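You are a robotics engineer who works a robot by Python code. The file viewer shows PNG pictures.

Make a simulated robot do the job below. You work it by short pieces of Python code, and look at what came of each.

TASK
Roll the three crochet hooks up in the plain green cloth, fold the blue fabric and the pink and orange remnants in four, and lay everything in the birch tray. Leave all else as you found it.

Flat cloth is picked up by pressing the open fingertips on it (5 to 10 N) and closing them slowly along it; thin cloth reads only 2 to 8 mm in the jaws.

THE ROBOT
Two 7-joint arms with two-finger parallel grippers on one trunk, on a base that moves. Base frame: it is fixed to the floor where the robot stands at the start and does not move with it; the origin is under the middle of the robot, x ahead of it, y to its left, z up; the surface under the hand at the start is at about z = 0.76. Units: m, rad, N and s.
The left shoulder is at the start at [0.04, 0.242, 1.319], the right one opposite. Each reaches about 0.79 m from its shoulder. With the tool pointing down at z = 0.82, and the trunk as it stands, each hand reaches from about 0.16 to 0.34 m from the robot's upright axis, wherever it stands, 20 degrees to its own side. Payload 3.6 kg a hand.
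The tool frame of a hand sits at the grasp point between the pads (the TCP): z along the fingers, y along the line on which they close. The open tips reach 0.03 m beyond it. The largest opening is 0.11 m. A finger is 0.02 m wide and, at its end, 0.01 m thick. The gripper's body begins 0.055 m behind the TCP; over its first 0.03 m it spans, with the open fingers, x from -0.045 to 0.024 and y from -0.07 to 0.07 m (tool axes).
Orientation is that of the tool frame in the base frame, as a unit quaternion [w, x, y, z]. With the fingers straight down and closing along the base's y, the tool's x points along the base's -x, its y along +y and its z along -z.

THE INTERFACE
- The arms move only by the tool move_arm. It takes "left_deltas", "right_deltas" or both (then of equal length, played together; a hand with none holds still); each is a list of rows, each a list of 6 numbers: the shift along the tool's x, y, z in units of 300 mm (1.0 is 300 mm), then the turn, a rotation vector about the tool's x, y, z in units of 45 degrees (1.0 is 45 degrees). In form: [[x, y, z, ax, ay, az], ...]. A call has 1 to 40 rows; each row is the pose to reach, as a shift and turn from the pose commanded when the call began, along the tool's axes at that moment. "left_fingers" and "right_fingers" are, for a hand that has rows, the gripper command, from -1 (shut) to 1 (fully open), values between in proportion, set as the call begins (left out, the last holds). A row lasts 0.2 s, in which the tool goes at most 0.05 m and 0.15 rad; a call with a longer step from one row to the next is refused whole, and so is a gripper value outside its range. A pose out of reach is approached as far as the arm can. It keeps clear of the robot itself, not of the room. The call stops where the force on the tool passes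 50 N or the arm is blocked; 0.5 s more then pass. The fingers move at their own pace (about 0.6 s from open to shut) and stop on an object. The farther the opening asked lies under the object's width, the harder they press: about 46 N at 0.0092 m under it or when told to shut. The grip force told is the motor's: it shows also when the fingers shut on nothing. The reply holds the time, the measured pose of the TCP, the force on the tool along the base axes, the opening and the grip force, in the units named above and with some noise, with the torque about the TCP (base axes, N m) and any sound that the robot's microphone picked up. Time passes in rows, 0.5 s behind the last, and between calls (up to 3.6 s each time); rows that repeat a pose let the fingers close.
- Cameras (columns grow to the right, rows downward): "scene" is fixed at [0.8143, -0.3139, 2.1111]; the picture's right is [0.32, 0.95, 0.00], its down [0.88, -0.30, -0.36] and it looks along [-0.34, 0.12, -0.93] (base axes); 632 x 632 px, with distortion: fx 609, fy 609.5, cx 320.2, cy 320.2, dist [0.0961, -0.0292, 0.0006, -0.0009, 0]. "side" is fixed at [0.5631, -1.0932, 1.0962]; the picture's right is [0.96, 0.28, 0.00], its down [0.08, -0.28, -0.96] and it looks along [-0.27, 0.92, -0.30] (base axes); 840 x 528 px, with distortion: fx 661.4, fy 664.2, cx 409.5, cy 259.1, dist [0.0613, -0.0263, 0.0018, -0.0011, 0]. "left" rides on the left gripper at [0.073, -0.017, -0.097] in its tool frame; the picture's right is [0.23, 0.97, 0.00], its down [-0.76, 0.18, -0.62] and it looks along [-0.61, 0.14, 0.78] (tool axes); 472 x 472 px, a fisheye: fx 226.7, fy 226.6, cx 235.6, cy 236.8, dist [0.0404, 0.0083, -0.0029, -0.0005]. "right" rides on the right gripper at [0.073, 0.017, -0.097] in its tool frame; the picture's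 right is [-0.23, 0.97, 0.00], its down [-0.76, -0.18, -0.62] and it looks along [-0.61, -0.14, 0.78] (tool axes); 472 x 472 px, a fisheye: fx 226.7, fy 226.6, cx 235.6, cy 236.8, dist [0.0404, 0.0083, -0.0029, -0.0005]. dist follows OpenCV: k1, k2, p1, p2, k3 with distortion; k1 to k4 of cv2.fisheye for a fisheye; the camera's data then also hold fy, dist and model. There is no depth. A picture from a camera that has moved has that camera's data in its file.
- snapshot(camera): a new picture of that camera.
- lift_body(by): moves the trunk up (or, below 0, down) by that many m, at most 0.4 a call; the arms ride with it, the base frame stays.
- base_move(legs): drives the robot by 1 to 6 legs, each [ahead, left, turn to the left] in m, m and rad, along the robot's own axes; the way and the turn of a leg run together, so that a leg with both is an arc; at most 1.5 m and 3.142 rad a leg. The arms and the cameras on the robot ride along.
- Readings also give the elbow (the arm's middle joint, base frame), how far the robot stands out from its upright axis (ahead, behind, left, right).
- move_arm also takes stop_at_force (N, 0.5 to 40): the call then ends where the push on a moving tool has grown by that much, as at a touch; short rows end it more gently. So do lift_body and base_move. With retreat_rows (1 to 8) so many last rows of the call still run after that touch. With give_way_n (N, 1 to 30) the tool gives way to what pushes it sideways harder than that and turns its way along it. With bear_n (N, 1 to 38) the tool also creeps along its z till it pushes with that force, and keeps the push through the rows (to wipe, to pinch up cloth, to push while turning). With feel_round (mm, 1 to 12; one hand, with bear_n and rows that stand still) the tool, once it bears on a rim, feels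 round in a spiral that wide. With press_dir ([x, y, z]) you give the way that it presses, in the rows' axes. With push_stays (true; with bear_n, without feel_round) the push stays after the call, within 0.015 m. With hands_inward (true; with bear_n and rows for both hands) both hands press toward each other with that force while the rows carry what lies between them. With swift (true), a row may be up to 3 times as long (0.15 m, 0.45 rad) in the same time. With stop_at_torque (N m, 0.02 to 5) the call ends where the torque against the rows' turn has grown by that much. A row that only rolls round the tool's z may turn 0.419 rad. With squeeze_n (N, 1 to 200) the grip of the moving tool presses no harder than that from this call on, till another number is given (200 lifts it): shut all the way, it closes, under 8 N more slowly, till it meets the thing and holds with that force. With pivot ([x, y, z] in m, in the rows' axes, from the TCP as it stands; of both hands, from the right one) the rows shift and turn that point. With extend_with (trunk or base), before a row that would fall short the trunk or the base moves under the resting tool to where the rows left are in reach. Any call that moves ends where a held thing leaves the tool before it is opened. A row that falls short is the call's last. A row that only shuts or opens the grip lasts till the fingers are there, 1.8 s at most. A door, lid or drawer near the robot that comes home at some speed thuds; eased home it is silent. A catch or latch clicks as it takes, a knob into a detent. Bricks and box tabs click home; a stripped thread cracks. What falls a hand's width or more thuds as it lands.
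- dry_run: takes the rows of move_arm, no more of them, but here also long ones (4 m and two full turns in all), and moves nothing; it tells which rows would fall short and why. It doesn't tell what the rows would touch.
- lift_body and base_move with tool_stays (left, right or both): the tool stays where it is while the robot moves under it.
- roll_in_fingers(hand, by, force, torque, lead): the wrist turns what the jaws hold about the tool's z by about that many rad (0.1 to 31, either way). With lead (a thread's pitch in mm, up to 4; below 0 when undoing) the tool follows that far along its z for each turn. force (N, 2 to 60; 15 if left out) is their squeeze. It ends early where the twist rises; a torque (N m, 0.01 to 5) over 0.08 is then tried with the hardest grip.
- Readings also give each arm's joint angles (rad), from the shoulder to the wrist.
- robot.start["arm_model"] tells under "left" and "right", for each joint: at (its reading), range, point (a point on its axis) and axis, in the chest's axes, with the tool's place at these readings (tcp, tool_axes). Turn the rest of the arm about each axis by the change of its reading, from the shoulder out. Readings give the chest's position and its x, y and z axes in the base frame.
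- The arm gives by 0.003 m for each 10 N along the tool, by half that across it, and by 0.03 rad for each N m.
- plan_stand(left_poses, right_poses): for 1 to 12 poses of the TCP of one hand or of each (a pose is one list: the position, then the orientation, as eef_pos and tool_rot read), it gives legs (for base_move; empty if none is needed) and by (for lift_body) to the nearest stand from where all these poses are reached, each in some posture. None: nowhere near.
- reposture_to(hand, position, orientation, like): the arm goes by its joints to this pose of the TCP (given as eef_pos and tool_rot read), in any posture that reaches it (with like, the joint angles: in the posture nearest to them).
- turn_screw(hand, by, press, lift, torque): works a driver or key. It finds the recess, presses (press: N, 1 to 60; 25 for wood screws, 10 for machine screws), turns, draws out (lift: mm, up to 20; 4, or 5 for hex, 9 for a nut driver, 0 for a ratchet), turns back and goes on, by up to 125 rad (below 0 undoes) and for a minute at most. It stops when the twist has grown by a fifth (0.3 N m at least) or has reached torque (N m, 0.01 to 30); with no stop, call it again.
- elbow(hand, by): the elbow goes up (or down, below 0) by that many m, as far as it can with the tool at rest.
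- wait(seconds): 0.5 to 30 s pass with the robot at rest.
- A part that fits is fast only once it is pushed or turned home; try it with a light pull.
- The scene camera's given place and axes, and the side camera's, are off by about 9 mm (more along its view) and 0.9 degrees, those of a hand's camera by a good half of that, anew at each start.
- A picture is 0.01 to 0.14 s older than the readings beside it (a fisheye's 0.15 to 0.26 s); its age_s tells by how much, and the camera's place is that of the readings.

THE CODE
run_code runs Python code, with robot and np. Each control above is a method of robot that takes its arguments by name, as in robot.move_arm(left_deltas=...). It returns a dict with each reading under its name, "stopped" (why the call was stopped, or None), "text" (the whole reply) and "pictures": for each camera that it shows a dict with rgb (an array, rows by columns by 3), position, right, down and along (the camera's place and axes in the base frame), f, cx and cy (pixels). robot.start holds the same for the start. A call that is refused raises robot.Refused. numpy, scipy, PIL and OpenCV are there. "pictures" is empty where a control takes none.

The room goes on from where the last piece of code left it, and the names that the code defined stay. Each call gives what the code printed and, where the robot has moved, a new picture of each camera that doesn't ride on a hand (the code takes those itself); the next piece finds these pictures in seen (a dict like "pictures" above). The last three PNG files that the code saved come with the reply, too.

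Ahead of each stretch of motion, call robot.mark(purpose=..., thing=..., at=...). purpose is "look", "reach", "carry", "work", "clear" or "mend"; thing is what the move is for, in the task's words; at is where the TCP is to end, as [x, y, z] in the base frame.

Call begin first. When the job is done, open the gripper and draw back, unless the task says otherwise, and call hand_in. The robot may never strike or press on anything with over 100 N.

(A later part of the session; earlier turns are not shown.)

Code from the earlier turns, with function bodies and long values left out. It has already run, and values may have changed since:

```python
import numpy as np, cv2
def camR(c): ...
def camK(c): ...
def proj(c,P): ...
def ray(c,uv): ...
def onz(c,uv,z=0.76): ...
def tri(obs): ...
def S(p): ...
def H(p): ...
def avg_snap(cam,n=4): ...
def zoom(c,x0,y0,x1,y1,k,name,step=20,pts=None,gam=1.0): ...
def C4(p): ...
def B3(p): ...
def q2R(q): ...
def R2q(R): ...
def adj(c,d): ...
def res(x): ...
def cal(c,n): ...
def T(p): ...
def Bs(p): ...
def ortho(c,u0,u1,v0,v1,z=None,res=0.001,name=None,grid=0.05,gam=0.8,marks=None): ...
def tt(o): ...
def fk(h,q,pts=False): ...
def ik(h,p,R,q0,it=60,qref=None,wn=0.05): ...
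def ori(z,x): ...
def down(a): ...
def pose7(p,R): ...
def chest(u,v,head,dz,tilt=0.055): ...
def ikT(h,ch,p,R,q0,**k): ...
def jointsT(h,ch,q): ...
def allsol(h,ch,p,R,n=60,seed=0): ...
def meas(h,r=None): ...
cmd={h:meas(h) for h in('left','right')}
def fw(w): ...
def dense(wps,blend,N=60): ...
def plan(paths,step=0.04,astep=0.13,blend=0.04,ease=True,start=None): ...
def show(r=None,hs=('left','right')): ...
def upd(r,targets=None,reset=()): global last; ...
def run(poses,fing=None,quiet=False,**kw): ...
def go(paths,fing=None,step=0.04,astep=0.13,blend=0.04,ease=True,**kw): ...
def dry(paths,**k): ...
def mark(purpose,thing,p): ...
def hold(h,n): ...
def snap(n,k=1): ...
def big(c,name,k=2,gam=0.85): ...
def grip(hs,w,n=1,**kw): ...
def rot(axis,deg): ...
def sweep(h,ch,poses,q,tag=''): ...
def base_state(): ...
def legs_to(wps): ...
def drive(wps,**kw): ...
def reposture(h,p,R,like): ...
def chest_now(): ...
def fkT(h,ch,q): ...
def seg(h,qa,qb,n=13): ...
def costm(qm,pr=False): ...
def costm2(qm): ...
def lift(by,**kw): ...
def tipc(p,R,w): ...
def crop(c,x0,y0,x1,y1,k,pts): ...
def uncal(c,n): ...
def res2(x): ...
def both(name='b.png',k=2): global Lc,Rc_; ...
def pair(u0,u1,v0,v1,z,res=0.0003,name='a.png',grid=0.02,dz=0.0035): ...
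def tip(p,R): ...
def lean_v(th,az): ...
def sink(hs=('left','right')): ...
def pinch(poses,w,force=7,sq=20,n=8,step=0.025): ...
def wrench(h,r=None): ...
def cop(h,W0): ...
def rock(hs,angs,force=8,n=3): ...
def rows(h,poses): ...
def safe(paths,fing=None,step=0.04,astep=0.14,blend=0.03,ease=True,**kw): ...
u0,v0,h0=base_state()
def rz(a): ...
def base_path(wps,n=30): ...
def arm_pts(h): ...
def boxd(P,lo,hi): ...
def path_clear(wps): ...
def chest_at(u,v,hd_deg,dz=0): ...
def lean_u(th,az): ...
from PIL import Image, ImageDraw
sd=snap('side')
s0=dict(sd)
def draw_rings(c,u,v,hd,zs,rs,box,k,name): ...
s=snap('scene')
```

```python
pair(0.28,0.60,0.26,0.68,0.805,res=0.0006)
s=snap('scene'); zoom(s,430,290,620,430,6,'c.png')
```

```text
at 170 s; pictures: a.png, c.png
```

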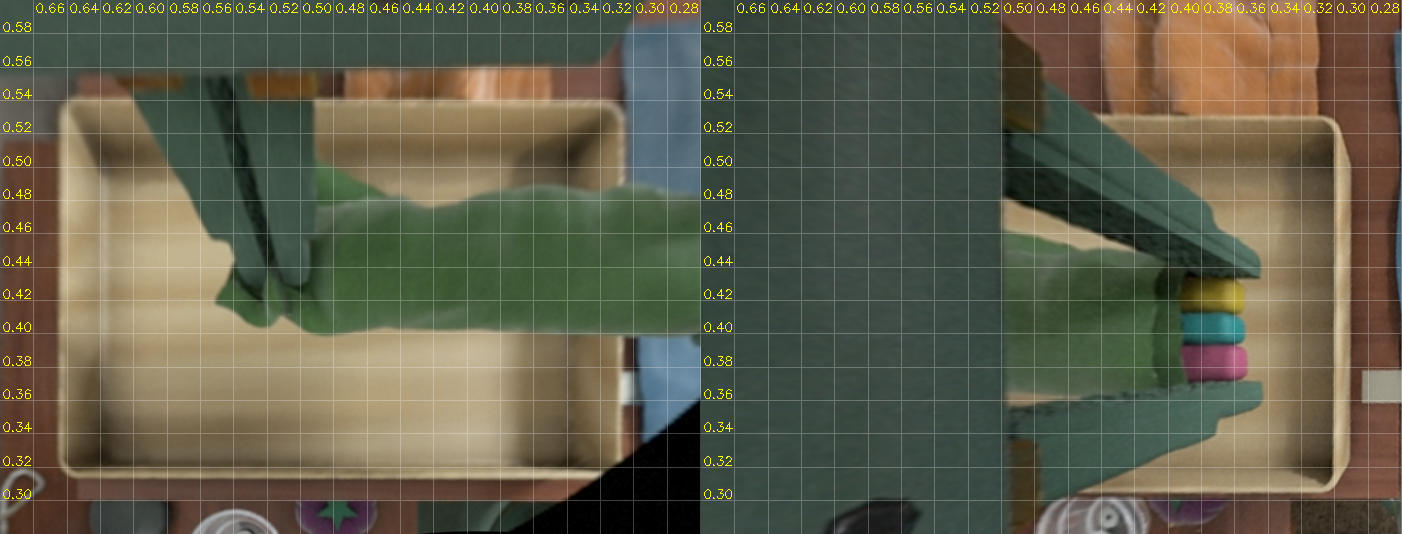

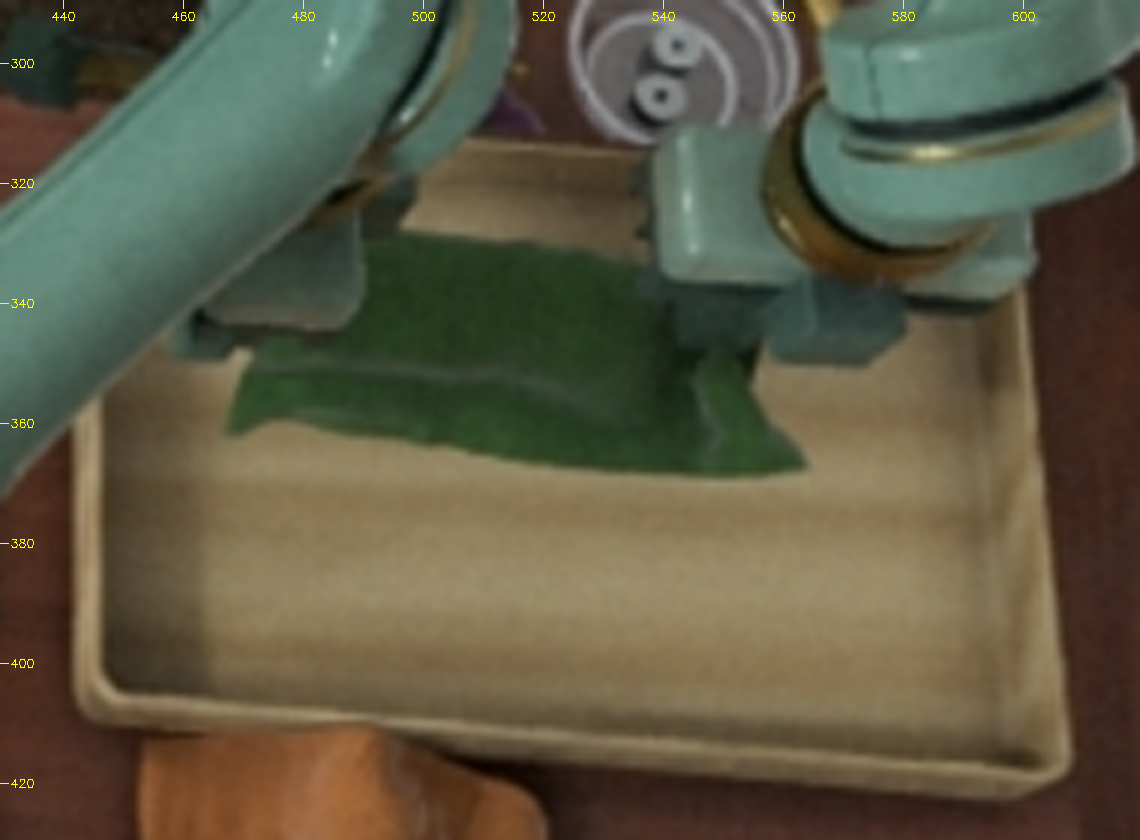

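```python
vR=0.358; off=np.array([0.012,0.181,0.004])
way=[(0.372,0.835,32,36),(0.378,0.810,35,40),(0.418,0.792,30,36),(0.455,0.781,17,20),(0.482,0.7715,0,0)]
PR=[tip((u,vR,z),lean_u(a,270)) for u,z,a,b in way]
PL=[tip(np.array((u,vR,z))+off,lean_u(b,180)) for u,z,a,b in way]
mark('carry','green roll with the crochet hooks',PR[-1][0])
r=safe({'left':PL,'right':PR},step=0.016,astep=0.11,blend=0.012)
both('b.png'); pair(0.36,0.58,0.28,0.66,0.775,res=0.0005)
```

```text
t 174.7 stopped: None
  left p [0.4945 0.5385 0.8062] z [-0.002 -0.002 -1.   ] x [-1.     0.006  0.002] w 0.0032 g 19.1 F [ 0.1 -0.3  0.5] q [ 1.26  0.45 -1.51  1.31  1.69 -1.61  0.77] el [0.22 0.59 1.07]
  right p [0.482  0.3571 0.8019] z [ 0.002  0.003 -1.   ] x [-0.001 -1.    -0.003] w 0.0391 g 16.9 F [-0.4  0.1 -0.4] q [ 1.09  0.17 -1.46  1.52  1.55 -1.86  0.95] el [0.56 0.08 1.02]
   left joints allow a turn about the tool's z of: [3.665, -2.269] | right joints allow a turn about the tool's z of: [1.92, -3.84]
at 175 s; pictures: scene, side, b.png, a.png
```

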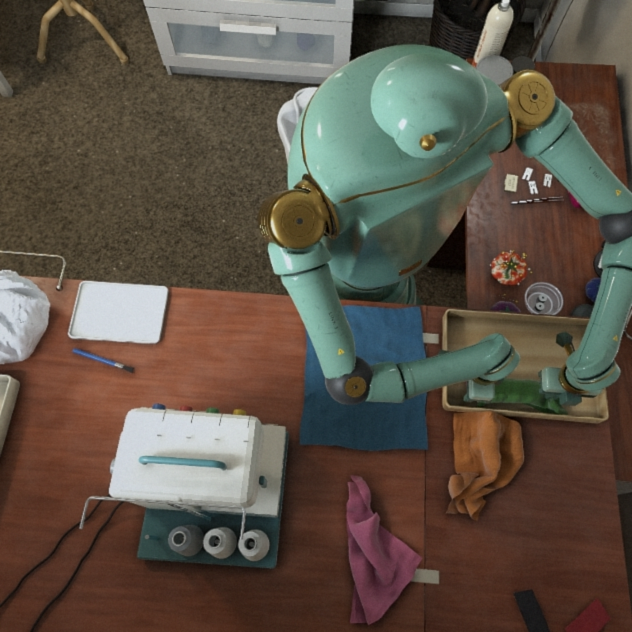

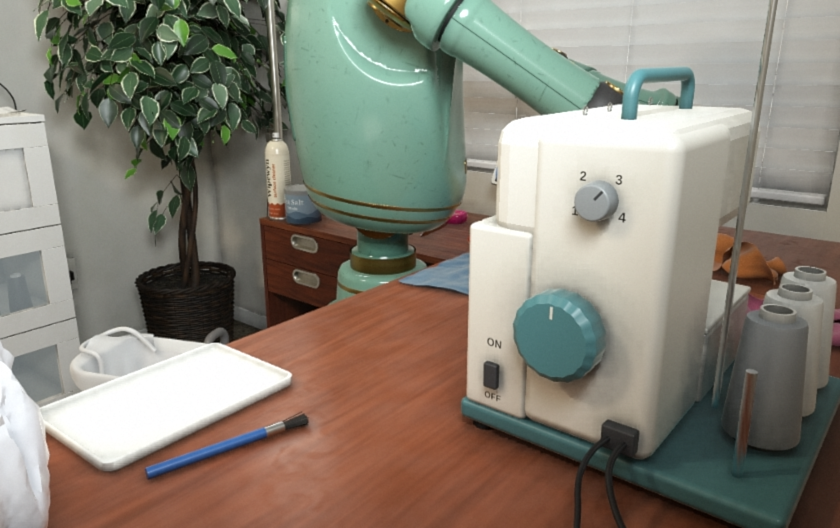

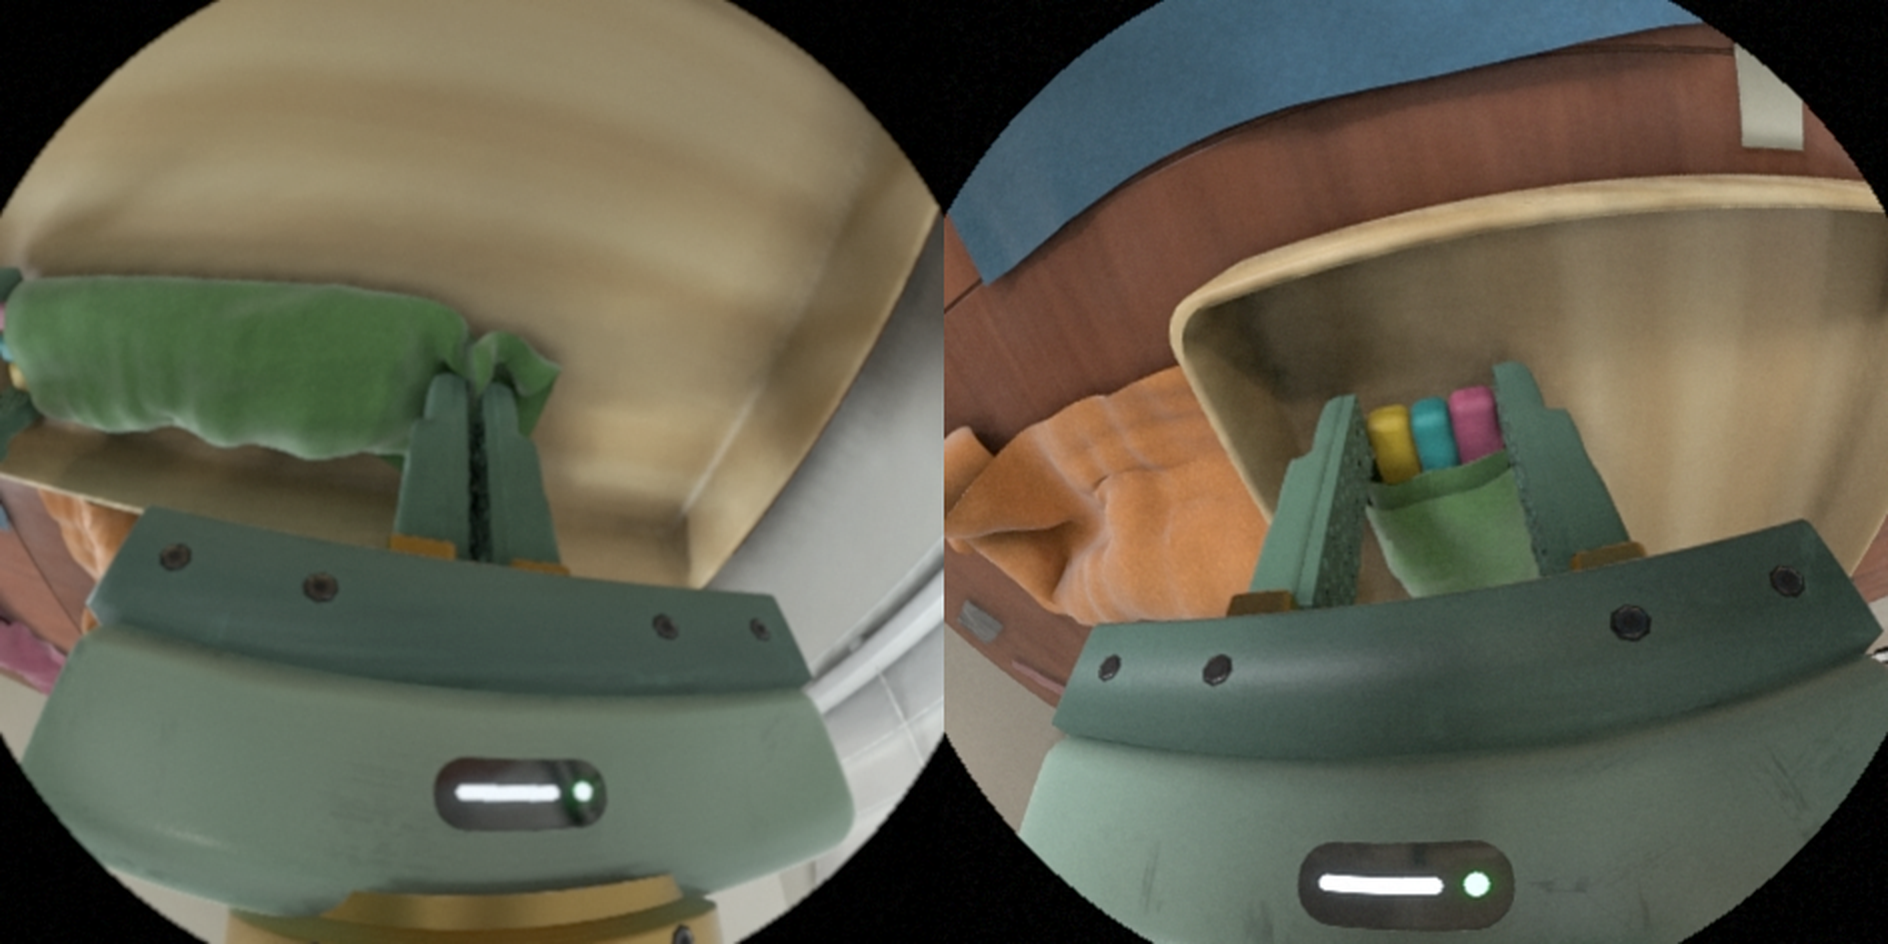

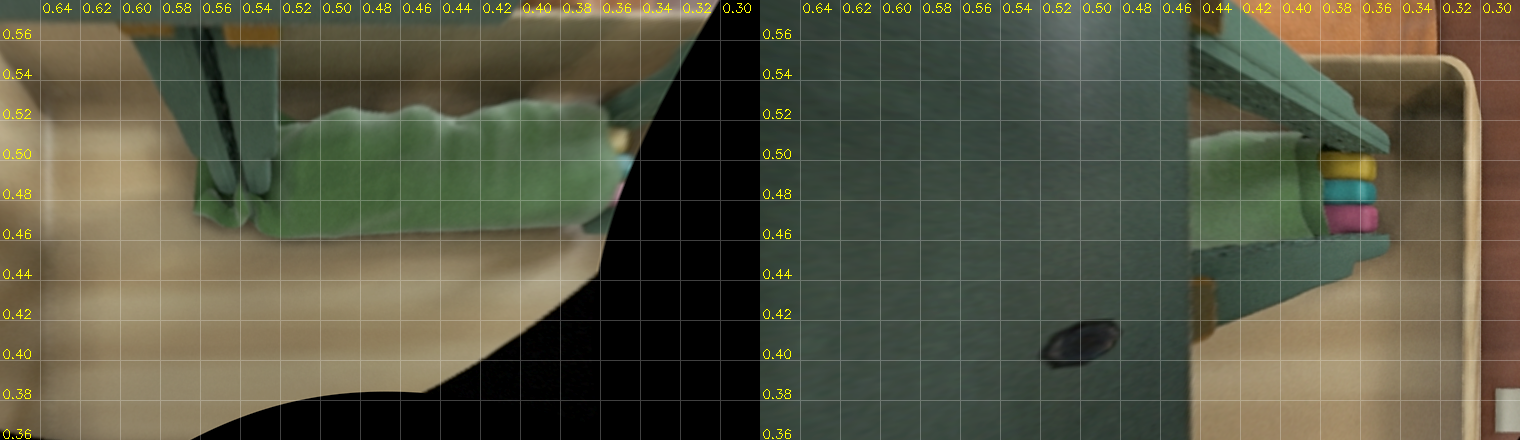

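```python
s=snap('scene',4); zoom(s,430,340,620,440,7,'c.png',gam=0.7)
```

```text
at 177 s; pictures: c.png
```

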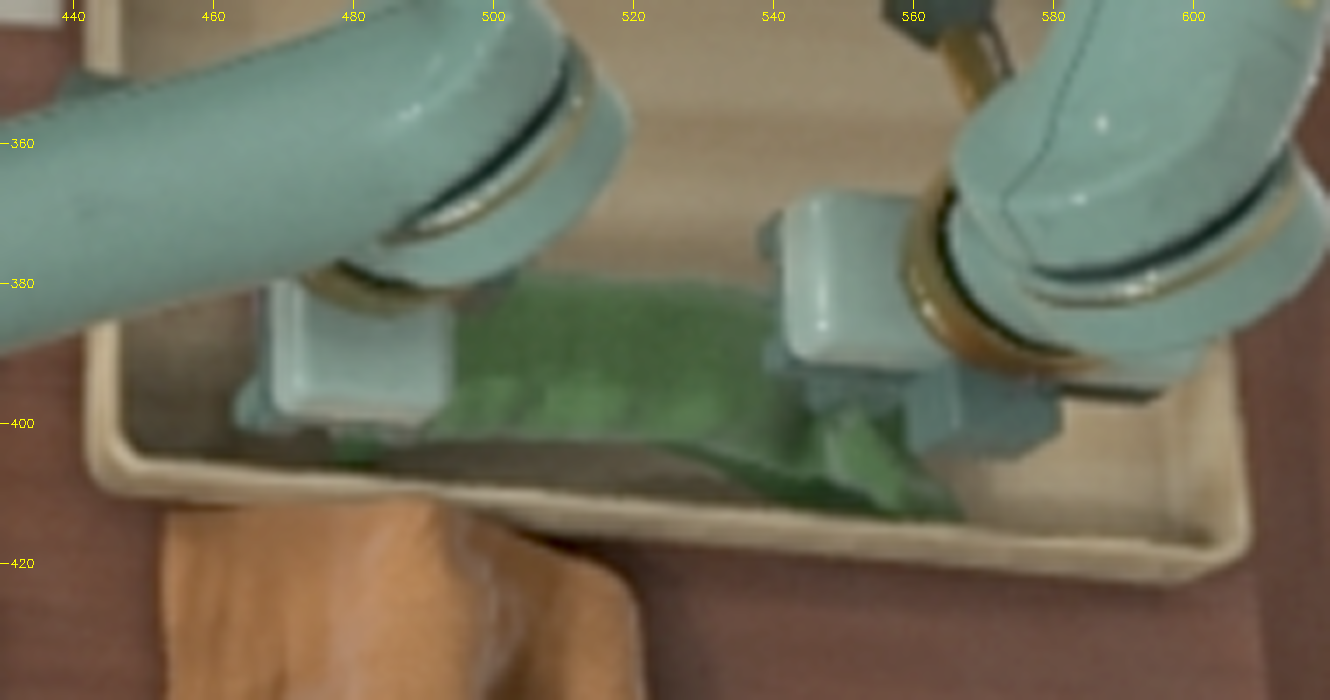

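```python
pl,Rl=cmd['left']; pr,Rr=cmd['right']
mark('carry','green roll with the crochet hooks',pr+[0.003,0,-0.006])
ps={'left':[(pl+np.array([0.003,0,-0.005])*min(1,k/2),Rl) for k in range(1,4)],'right':[(pr+np.array([0.003,0,-0.007])*k/3,Rr) for k in range(1,4)]}
r=run(ps,stop_at_force=2)
both('b.png')
```

```text
t 178.6 stopped: stopped in row 3 (right hand): the force on the tool changed by as much as was asked; the commanded pose now lies on the row's line, as far along as the tool got
  left p [0.4976 0.5383 0.8015] z [-0.004 -0.003 -1.   ] x [-1.     0.006  0.004] w 0.0032 g 18.5 F [-0.6  0.1  1.7] q [ 1.25  0.44 -1.5   1.28  1.68 -1.6   0.75] el [0.22 0.59 1.07]
  right p [0.4837 0.3574 0.7975] z [ 0.002  0.003 -1.   ] x [-0.001 -1.    -0.003] w 0.0391 g 17.2 F [ 0.  -0.1  0.2] q [ 1.09  0.16 -1.46  1.51  1.54 -1.85  0.93] el [0.56 0.08 1.02]
   left joints allow a turn about the tool's z of: [3.665, -2.269] | right joints allow a turn about the tool's z of: [2.094, -3.84] | stopped in row 3 (right hand): the force on the tool changed by as much as was asked; the commanded pose now lies on the row's line, as far along as the tool got
at 179 s; pictures: scene, side, b.png
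```

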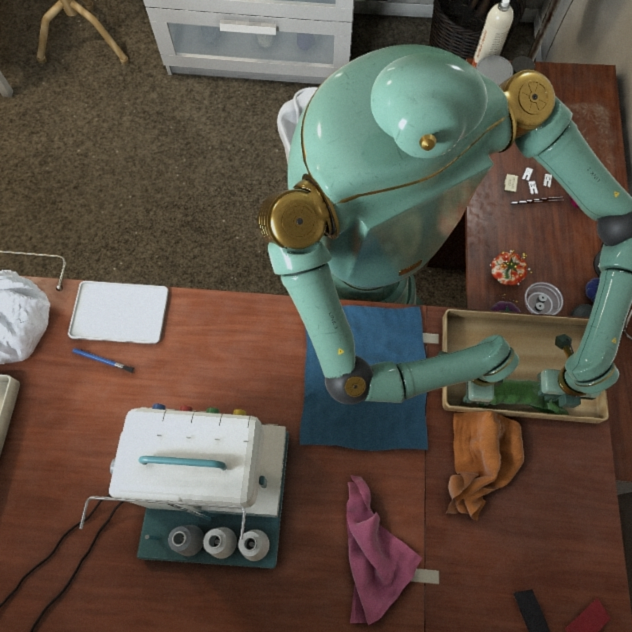

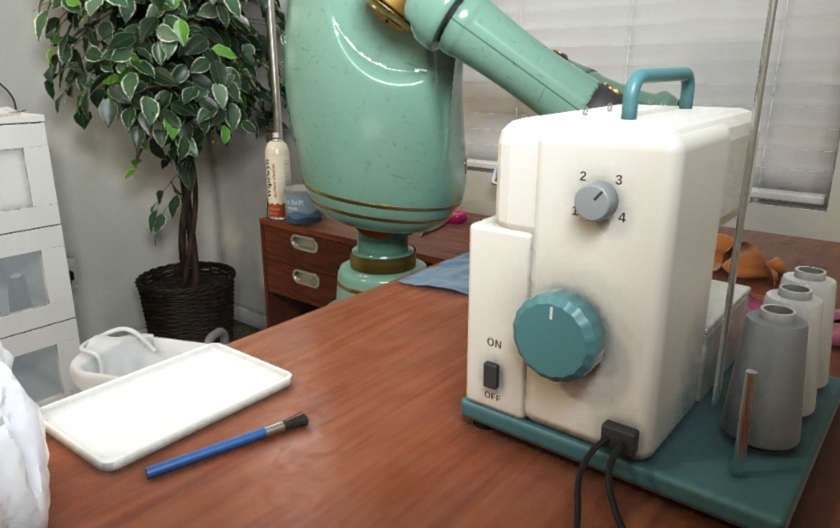

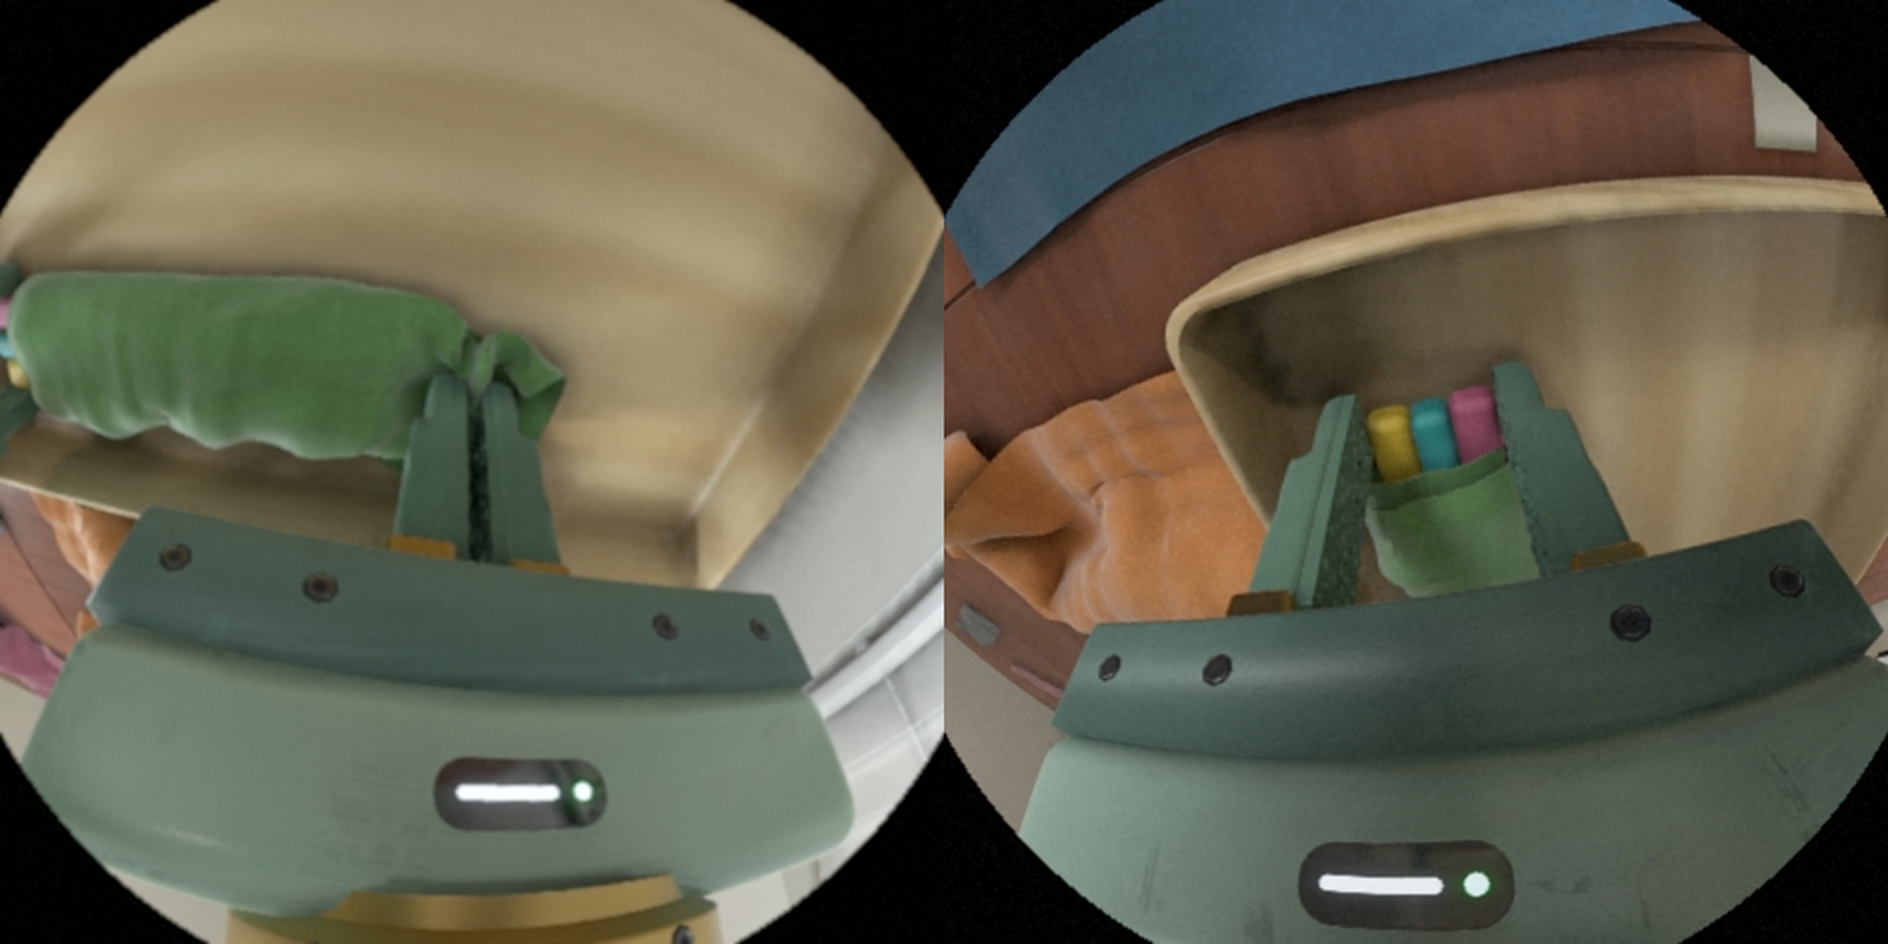

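```python
pl,Rl=cmd['left']; pr,Rr=cmd['right']
tl=pl+0.03*Rl[:,2]; tr=pr+0.03*Rr[:,2]
piv=tl+np.array([0,0.016+0.027,-0.0008])
def lp(th):
    Q=rot([1,0,0],-th); return tip(piv+Q@np.array([0,-0.027,0]),lean_v(th,180))
L=[tip(tl+[0,0.008,-0.0004],down(180)),lp(0),lp(0),lp(6),lp(13),lp(20),lp(25)]
def rp(dv,th): return tip(tr+np.array([0,dv,0.001+0.01*np.sin(np.radians(th))]),lean_v(-th,270))
Rr_=[(pr,Rr),(pr,Rr),rp(-0.005,3),rp(-0.012,7),rp(-0.018,11),rp(-0.022,15),rp(-0.023,15)]
print(robot.dry_run(left_deltas=rows('left',L),right_deltas=rows('right',Rr_))['text'][:300])
mark('clear','green roll with the crochet hooks',Rr_[-1][0])
run({'left':L,'right':Rr_},{'left':0.036,'right':0.047})
both('b.png'); pair(0.42,0.56,0.28,0.66,0.775,res=0.0005)
```

```text
every row is in reach
t 182.9 stopped: None
  left p [0.4972 0.5694 0.8101] z [ 0.005 -0.425 -0.905] x [-1.     0.    -0.006] w 0.0363 g 0.0 F [-0.8  0.4  1.3] q [ 1.21  0.41 -1.29  0.88  2.13 -1.7   0.28] el [0.22 0.58 1.06]
  right p [0.4835 0.3274 0.8002] z [-0.     0.257 -0.966] x [ 0.002 -0.966 -0.257] w 0.0471 g 0.1 F [0.3 0.3 0.3] q [ 0.96  0.39 -1.41  1.81  1.26 -1.61  0.87] el [0.57 0.   1.  ]
   left joints allow a turn about the tool's z of: [3.316, -2.967] | right joints allow a turn about the tool's z of: [2.618, -4.014]
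at 183 s; pictures: scene, side, b.png, a.png
```

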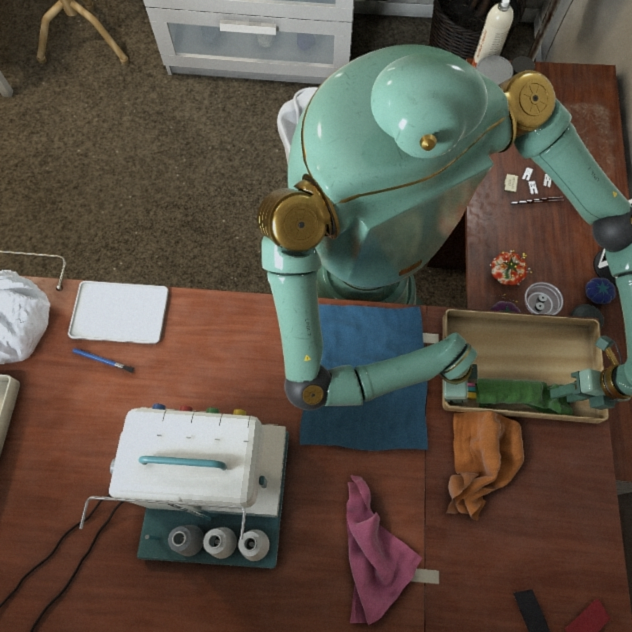

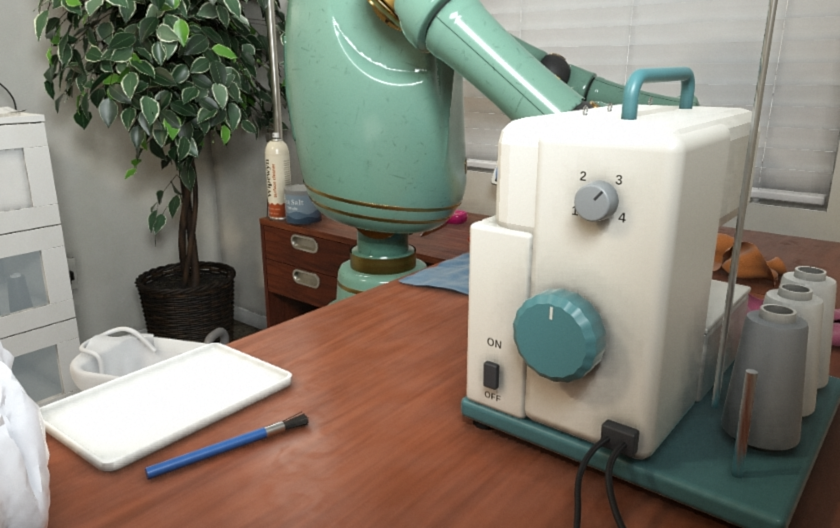

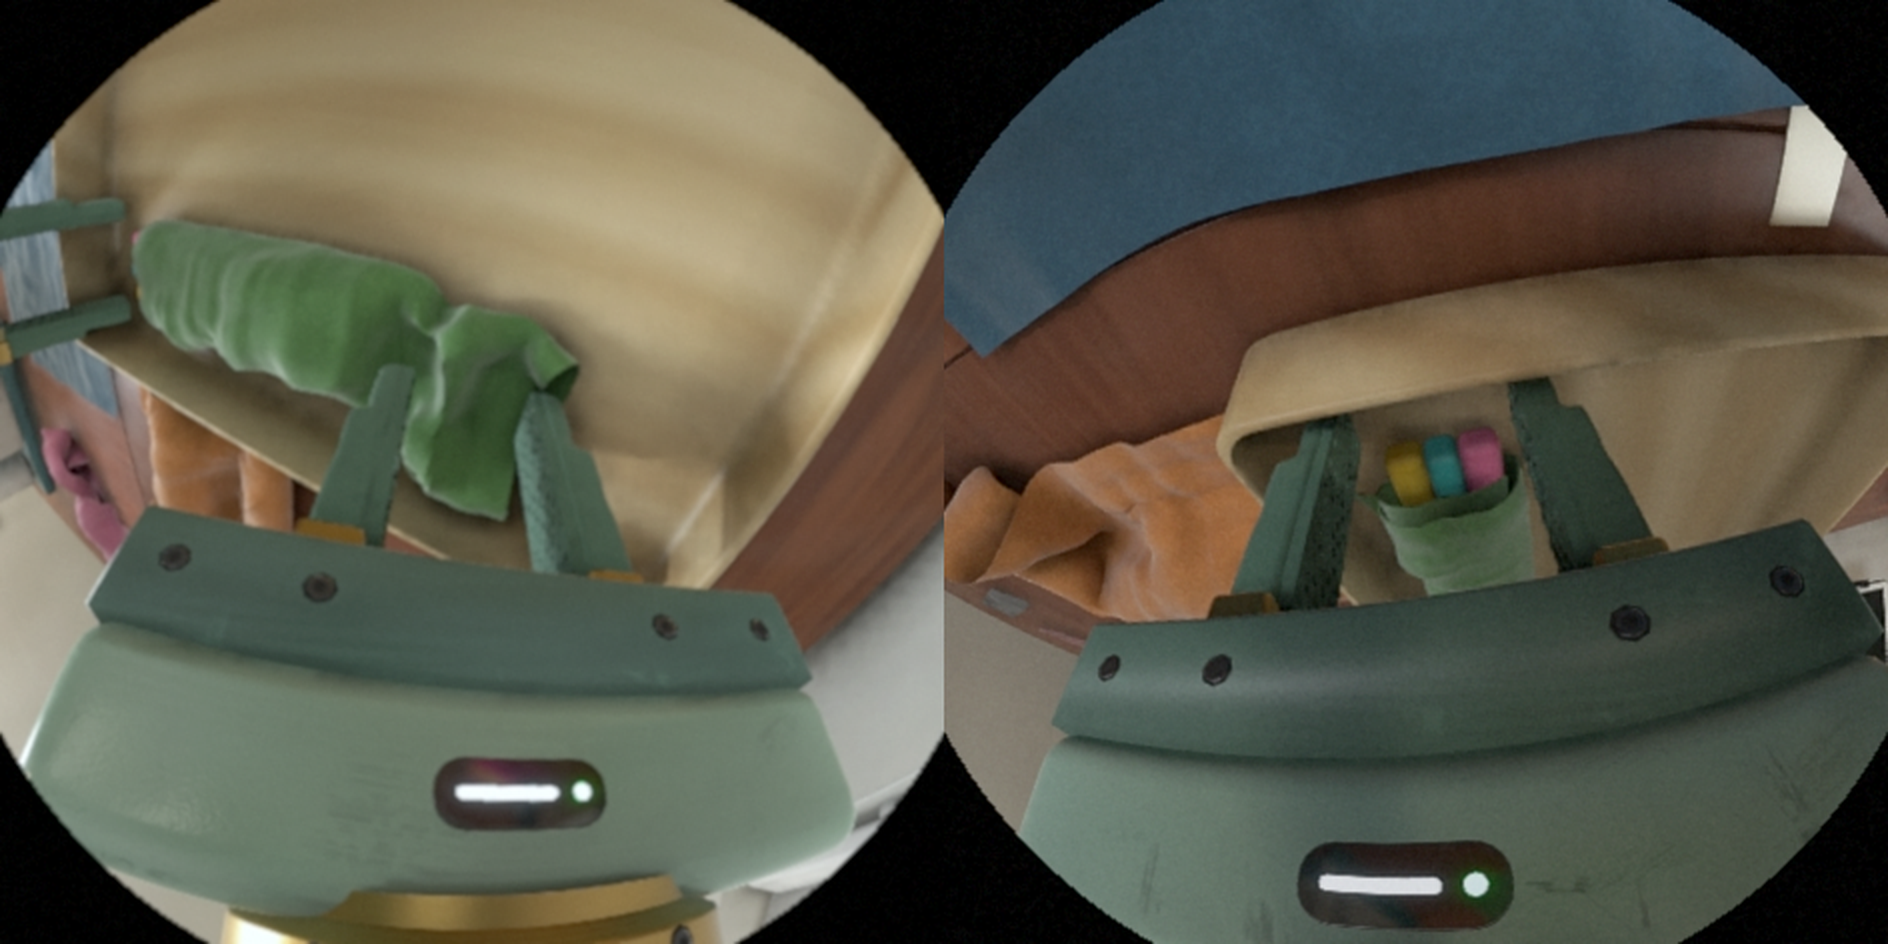

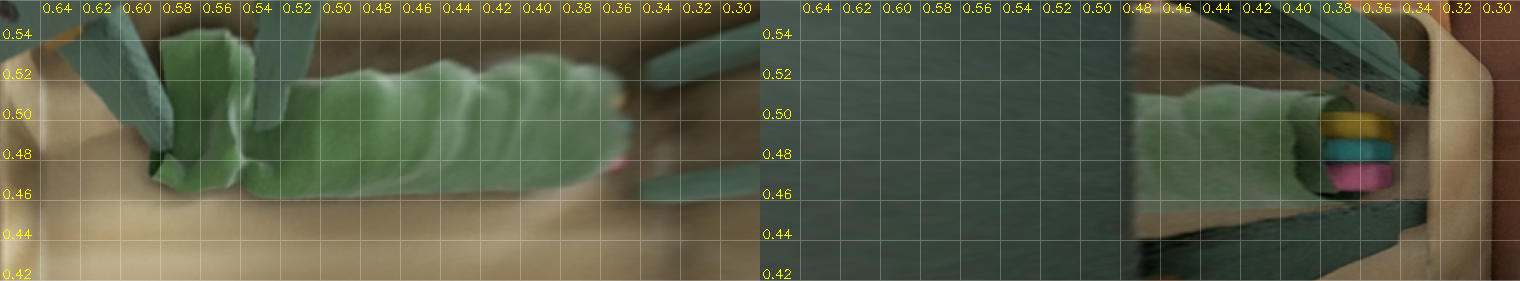

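```python
pr,Rr=cmd['right']
mark('work','crochet hooks into the green roll',pr+[0,0.039,-0.002])
ps=[(pr+np.array([0,dv,dz]),Rr) for dv,dz in [(0,-0.001),(0,-0.002),(0.002,-0.002),(0.008,-0.002),(0.015,-0.002),(0.022,-0.002),(0.029,-0.0015),(0.035,-0.001),(0.039,-0.001)]]
run({'right':ps},{'right':0.005},squeeze_n=200)
both('b.png'); pair(0.42,0.56,0.28,0.66,0.775,res=0.0005)
```

```text
t 185.1 stopped: None
  right p [0.4841 0.3658 0.7991] z [-0.003  0.257 -0.966] x [ 0.002 -0.966 -0.257] w 0.0041 g 0.0 F [0.2 0.1 0.4] q [ 0.99  0.28 -1.4   1.66  1.27 -1.6   0.83] el [0.56 0.04 1.  ]
   right joints allow a turn about the tool's z of: [2.618, -4.014]
at 185 s; pictures: scene, side, b.png, a.png
```

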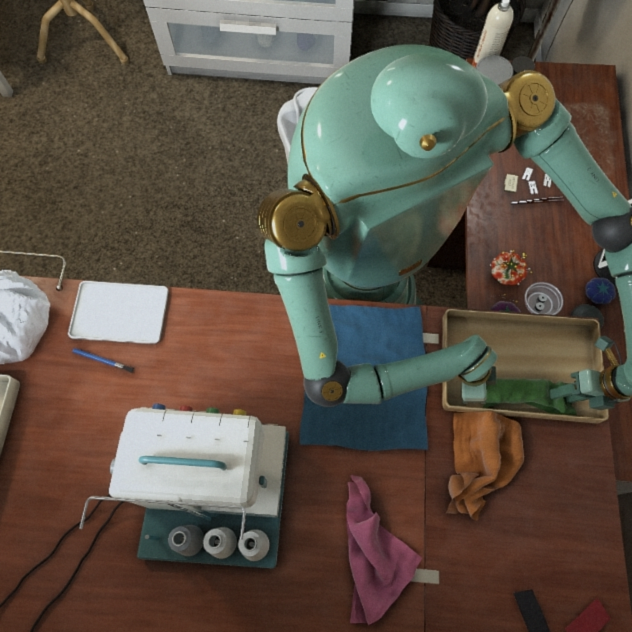

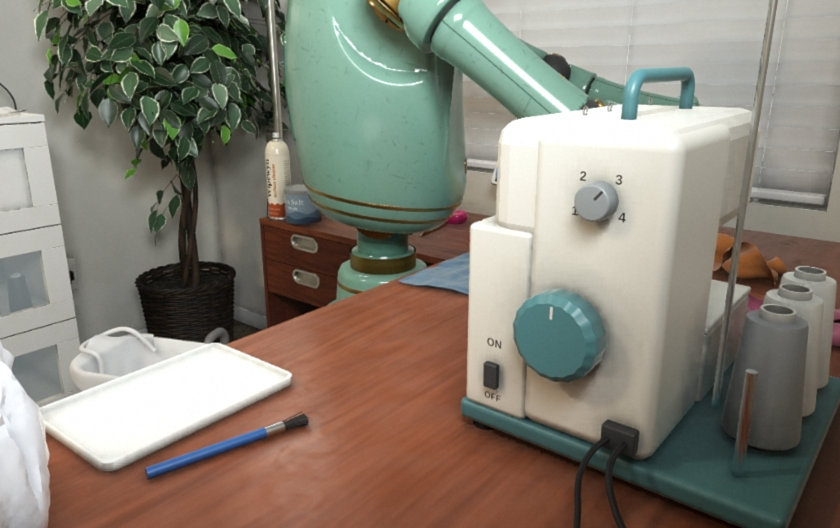

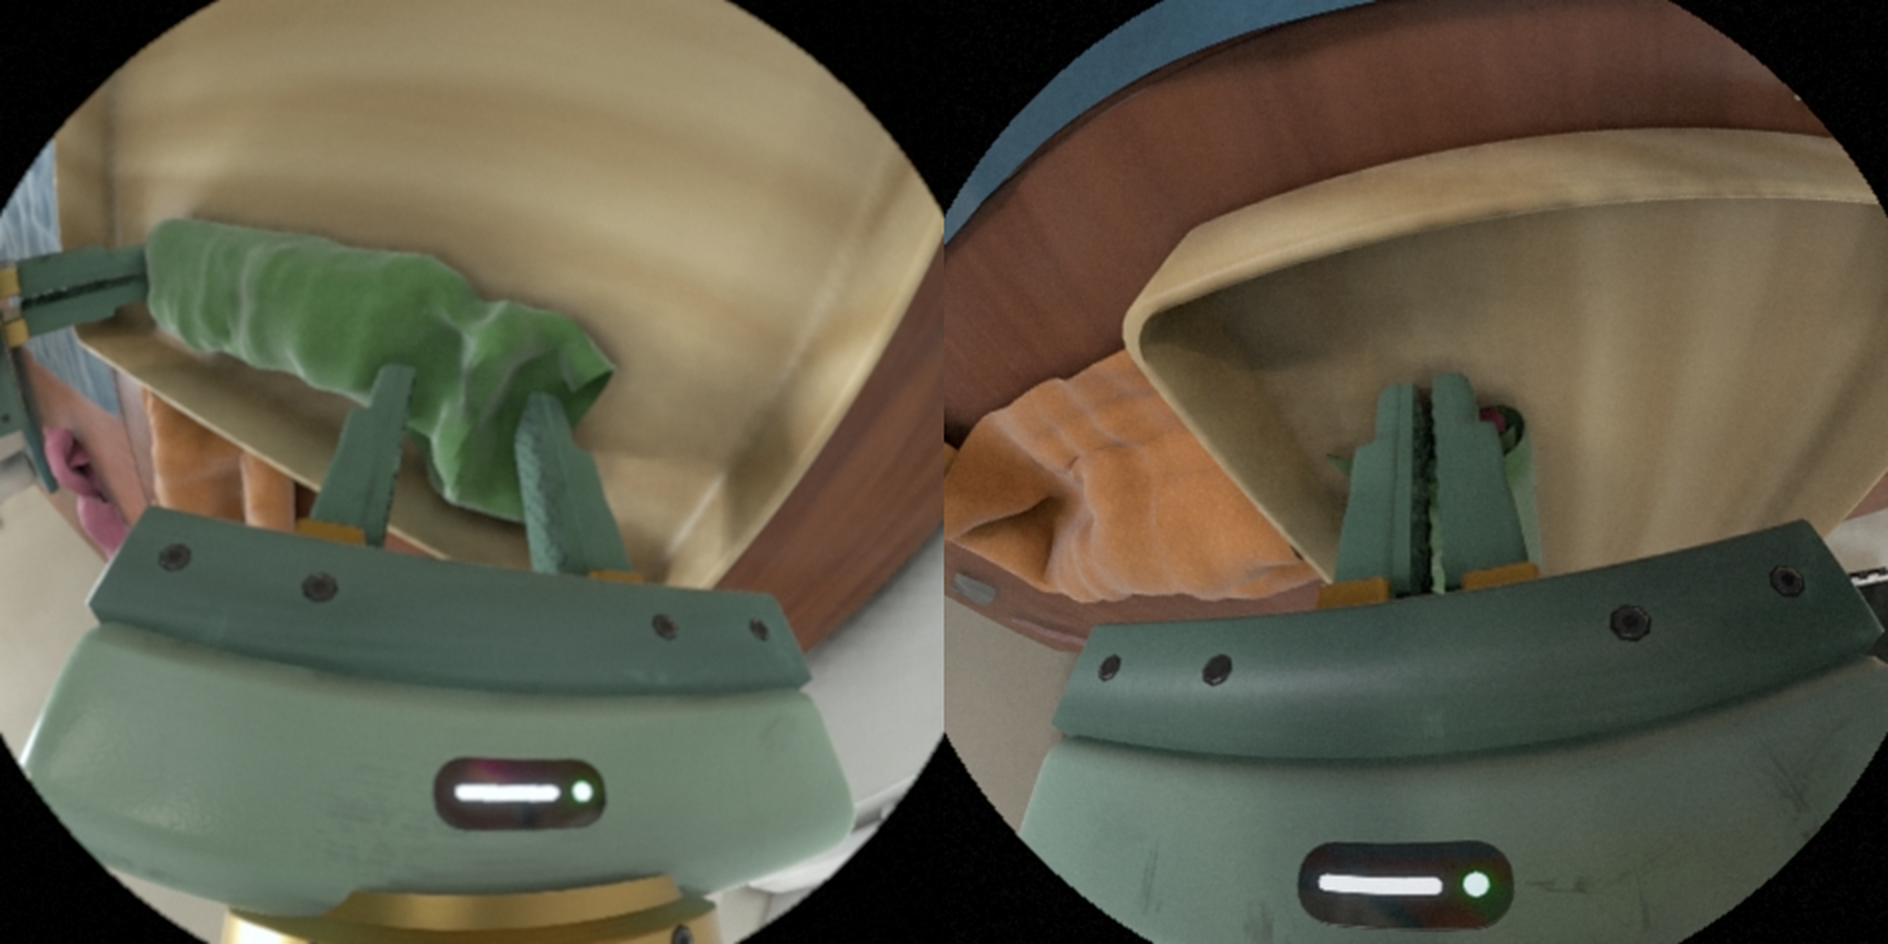

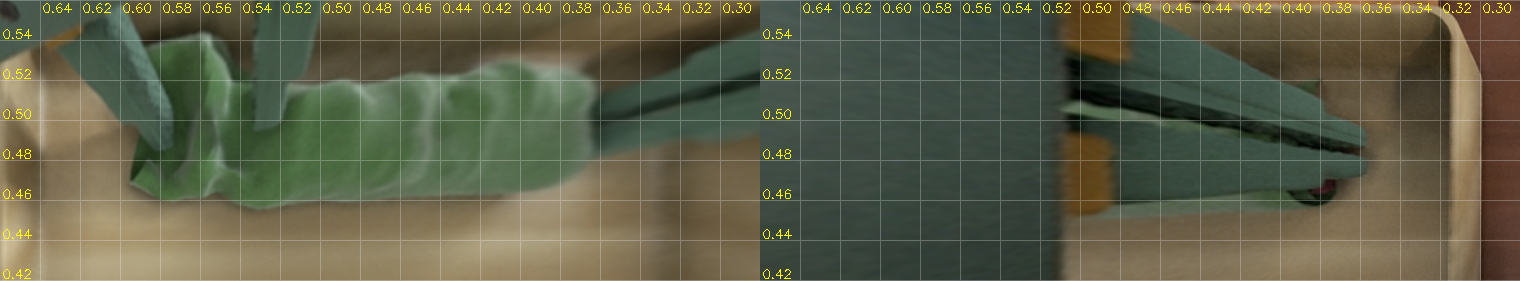

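```python
c=snap('right',4); zoom(c,170,170,320,310,7,'a.png',gam=0.6)
c2=snap('left',4); zoom(c2,0,90,330,280,4,'b.png',gam=0.7)
show()
```

```text
t 185.1 stopped: None
  left p [0.4976 0.5694 0.8093] z [ 0.005 -0.423 -0.906] x [-1.     0.    -0.005] w 0.0363 g 0.0 F [-0.5  0.1  1.3] q [ 1.21  0.41 -1.29  0.88  2.12 -1.69  0.28] el [0.23 0.58 1.06]
  right p [0.4841 0.3658 0.7991] z [-0.003  0.257 -0.966] x [ 0.002 -0.966 -0.257] w 0.0041 g 0.0 F [0.2 0.1 0.4] q [ 0.99  0.28 -1.4   1.66  1.27 -1.6   0.83] el [0.56 0.04 1.  ]
   right joints allow a turn about the tool's z of: [2.618, -4.014]
at 185 s; pictures: a.png, b.png
```

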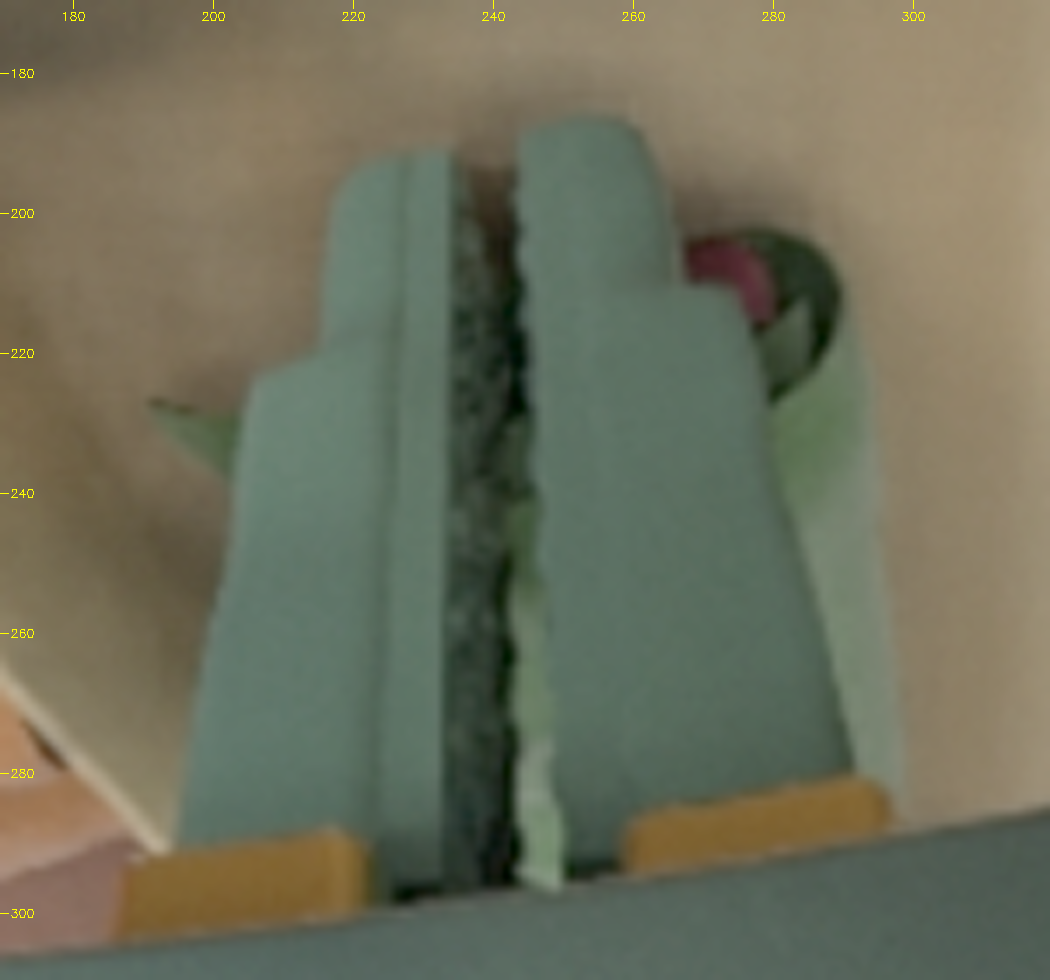

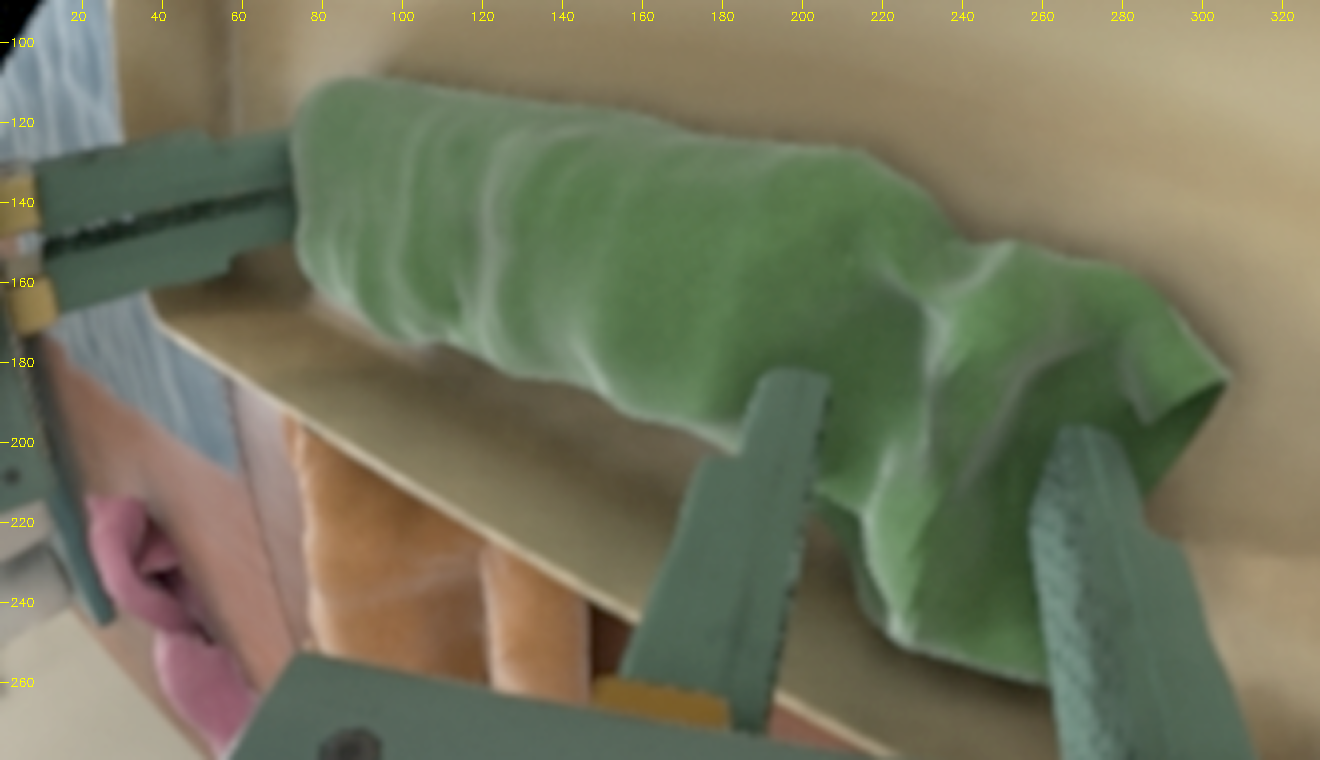

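```python
pl,Rl=cmd['left']; pr,Rr=cmd['right']
lead=pr+0.03*Rr[:,2]-0.01*Rr[:,0]
def rq(dv,th,dz):
    R=lean_v(-th,270); return (lead+np.array([0,dv,dz])-0.03*R[:,2]+0.01*R[:,0],R)
RR=[rq(0,18,0.0),rq(0.001,22,0.0008),rq(0.003,26,0.002),rq(0.006,29,0.003),rq(0.009,29,0.003),rq(0.011,29,0.003)]
LL=[(pl+np.array([0,0,-0.0016]),Rl)]*6
print(lead, robot.dry_run(left_deltas=rows('left',LL),right_deltas=rows('right',RR))['text'][:200])
mark('work','crochet hooks into the green roll',RR[-1][0])
run({'left':LL,'right':RR})
c=snap('right',2); zoom(c,170,170,320,310,7,'a.png',gam=0.6)
c2=snap('left',2); zoom(c2,0,90,330,280,4,'b.png',gam=0.7)
```

```text
[0.4838 0.3833 0.7727] every row is in reach
t 186.5 stopped: None
  left p [0.4971 0.5696 0.8078] z [ 0.005 -0.423 -0.906] x [-1.     0.    -0.005] w 0.0361 g 0.1 F [-0.6  0.2  1.6] q [ 1.2   0.41 -1.29  0.88  2.12 -1.69  0.28] el [0.23 0.58 1.06]
  right p [0.4841 0.3705 0.7969] z [ 0.001  0.482 -0.876] x [-0.004 -0.876 -0.482] w 0.0041 g 0.0 F [1.  0.2 0.7] q [ 0.88  0.37 -1.36  1.76  1.   -1.31  0.73] el [ 0.55 -0.    0.98]
   left joints allow a turn about the tool's z of: [3.316, -2.967] | right joints allow a turn about the tool's z of: [2.793, -4.887]
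at 187 s; pictures: scene, side, a.png, b.png
```

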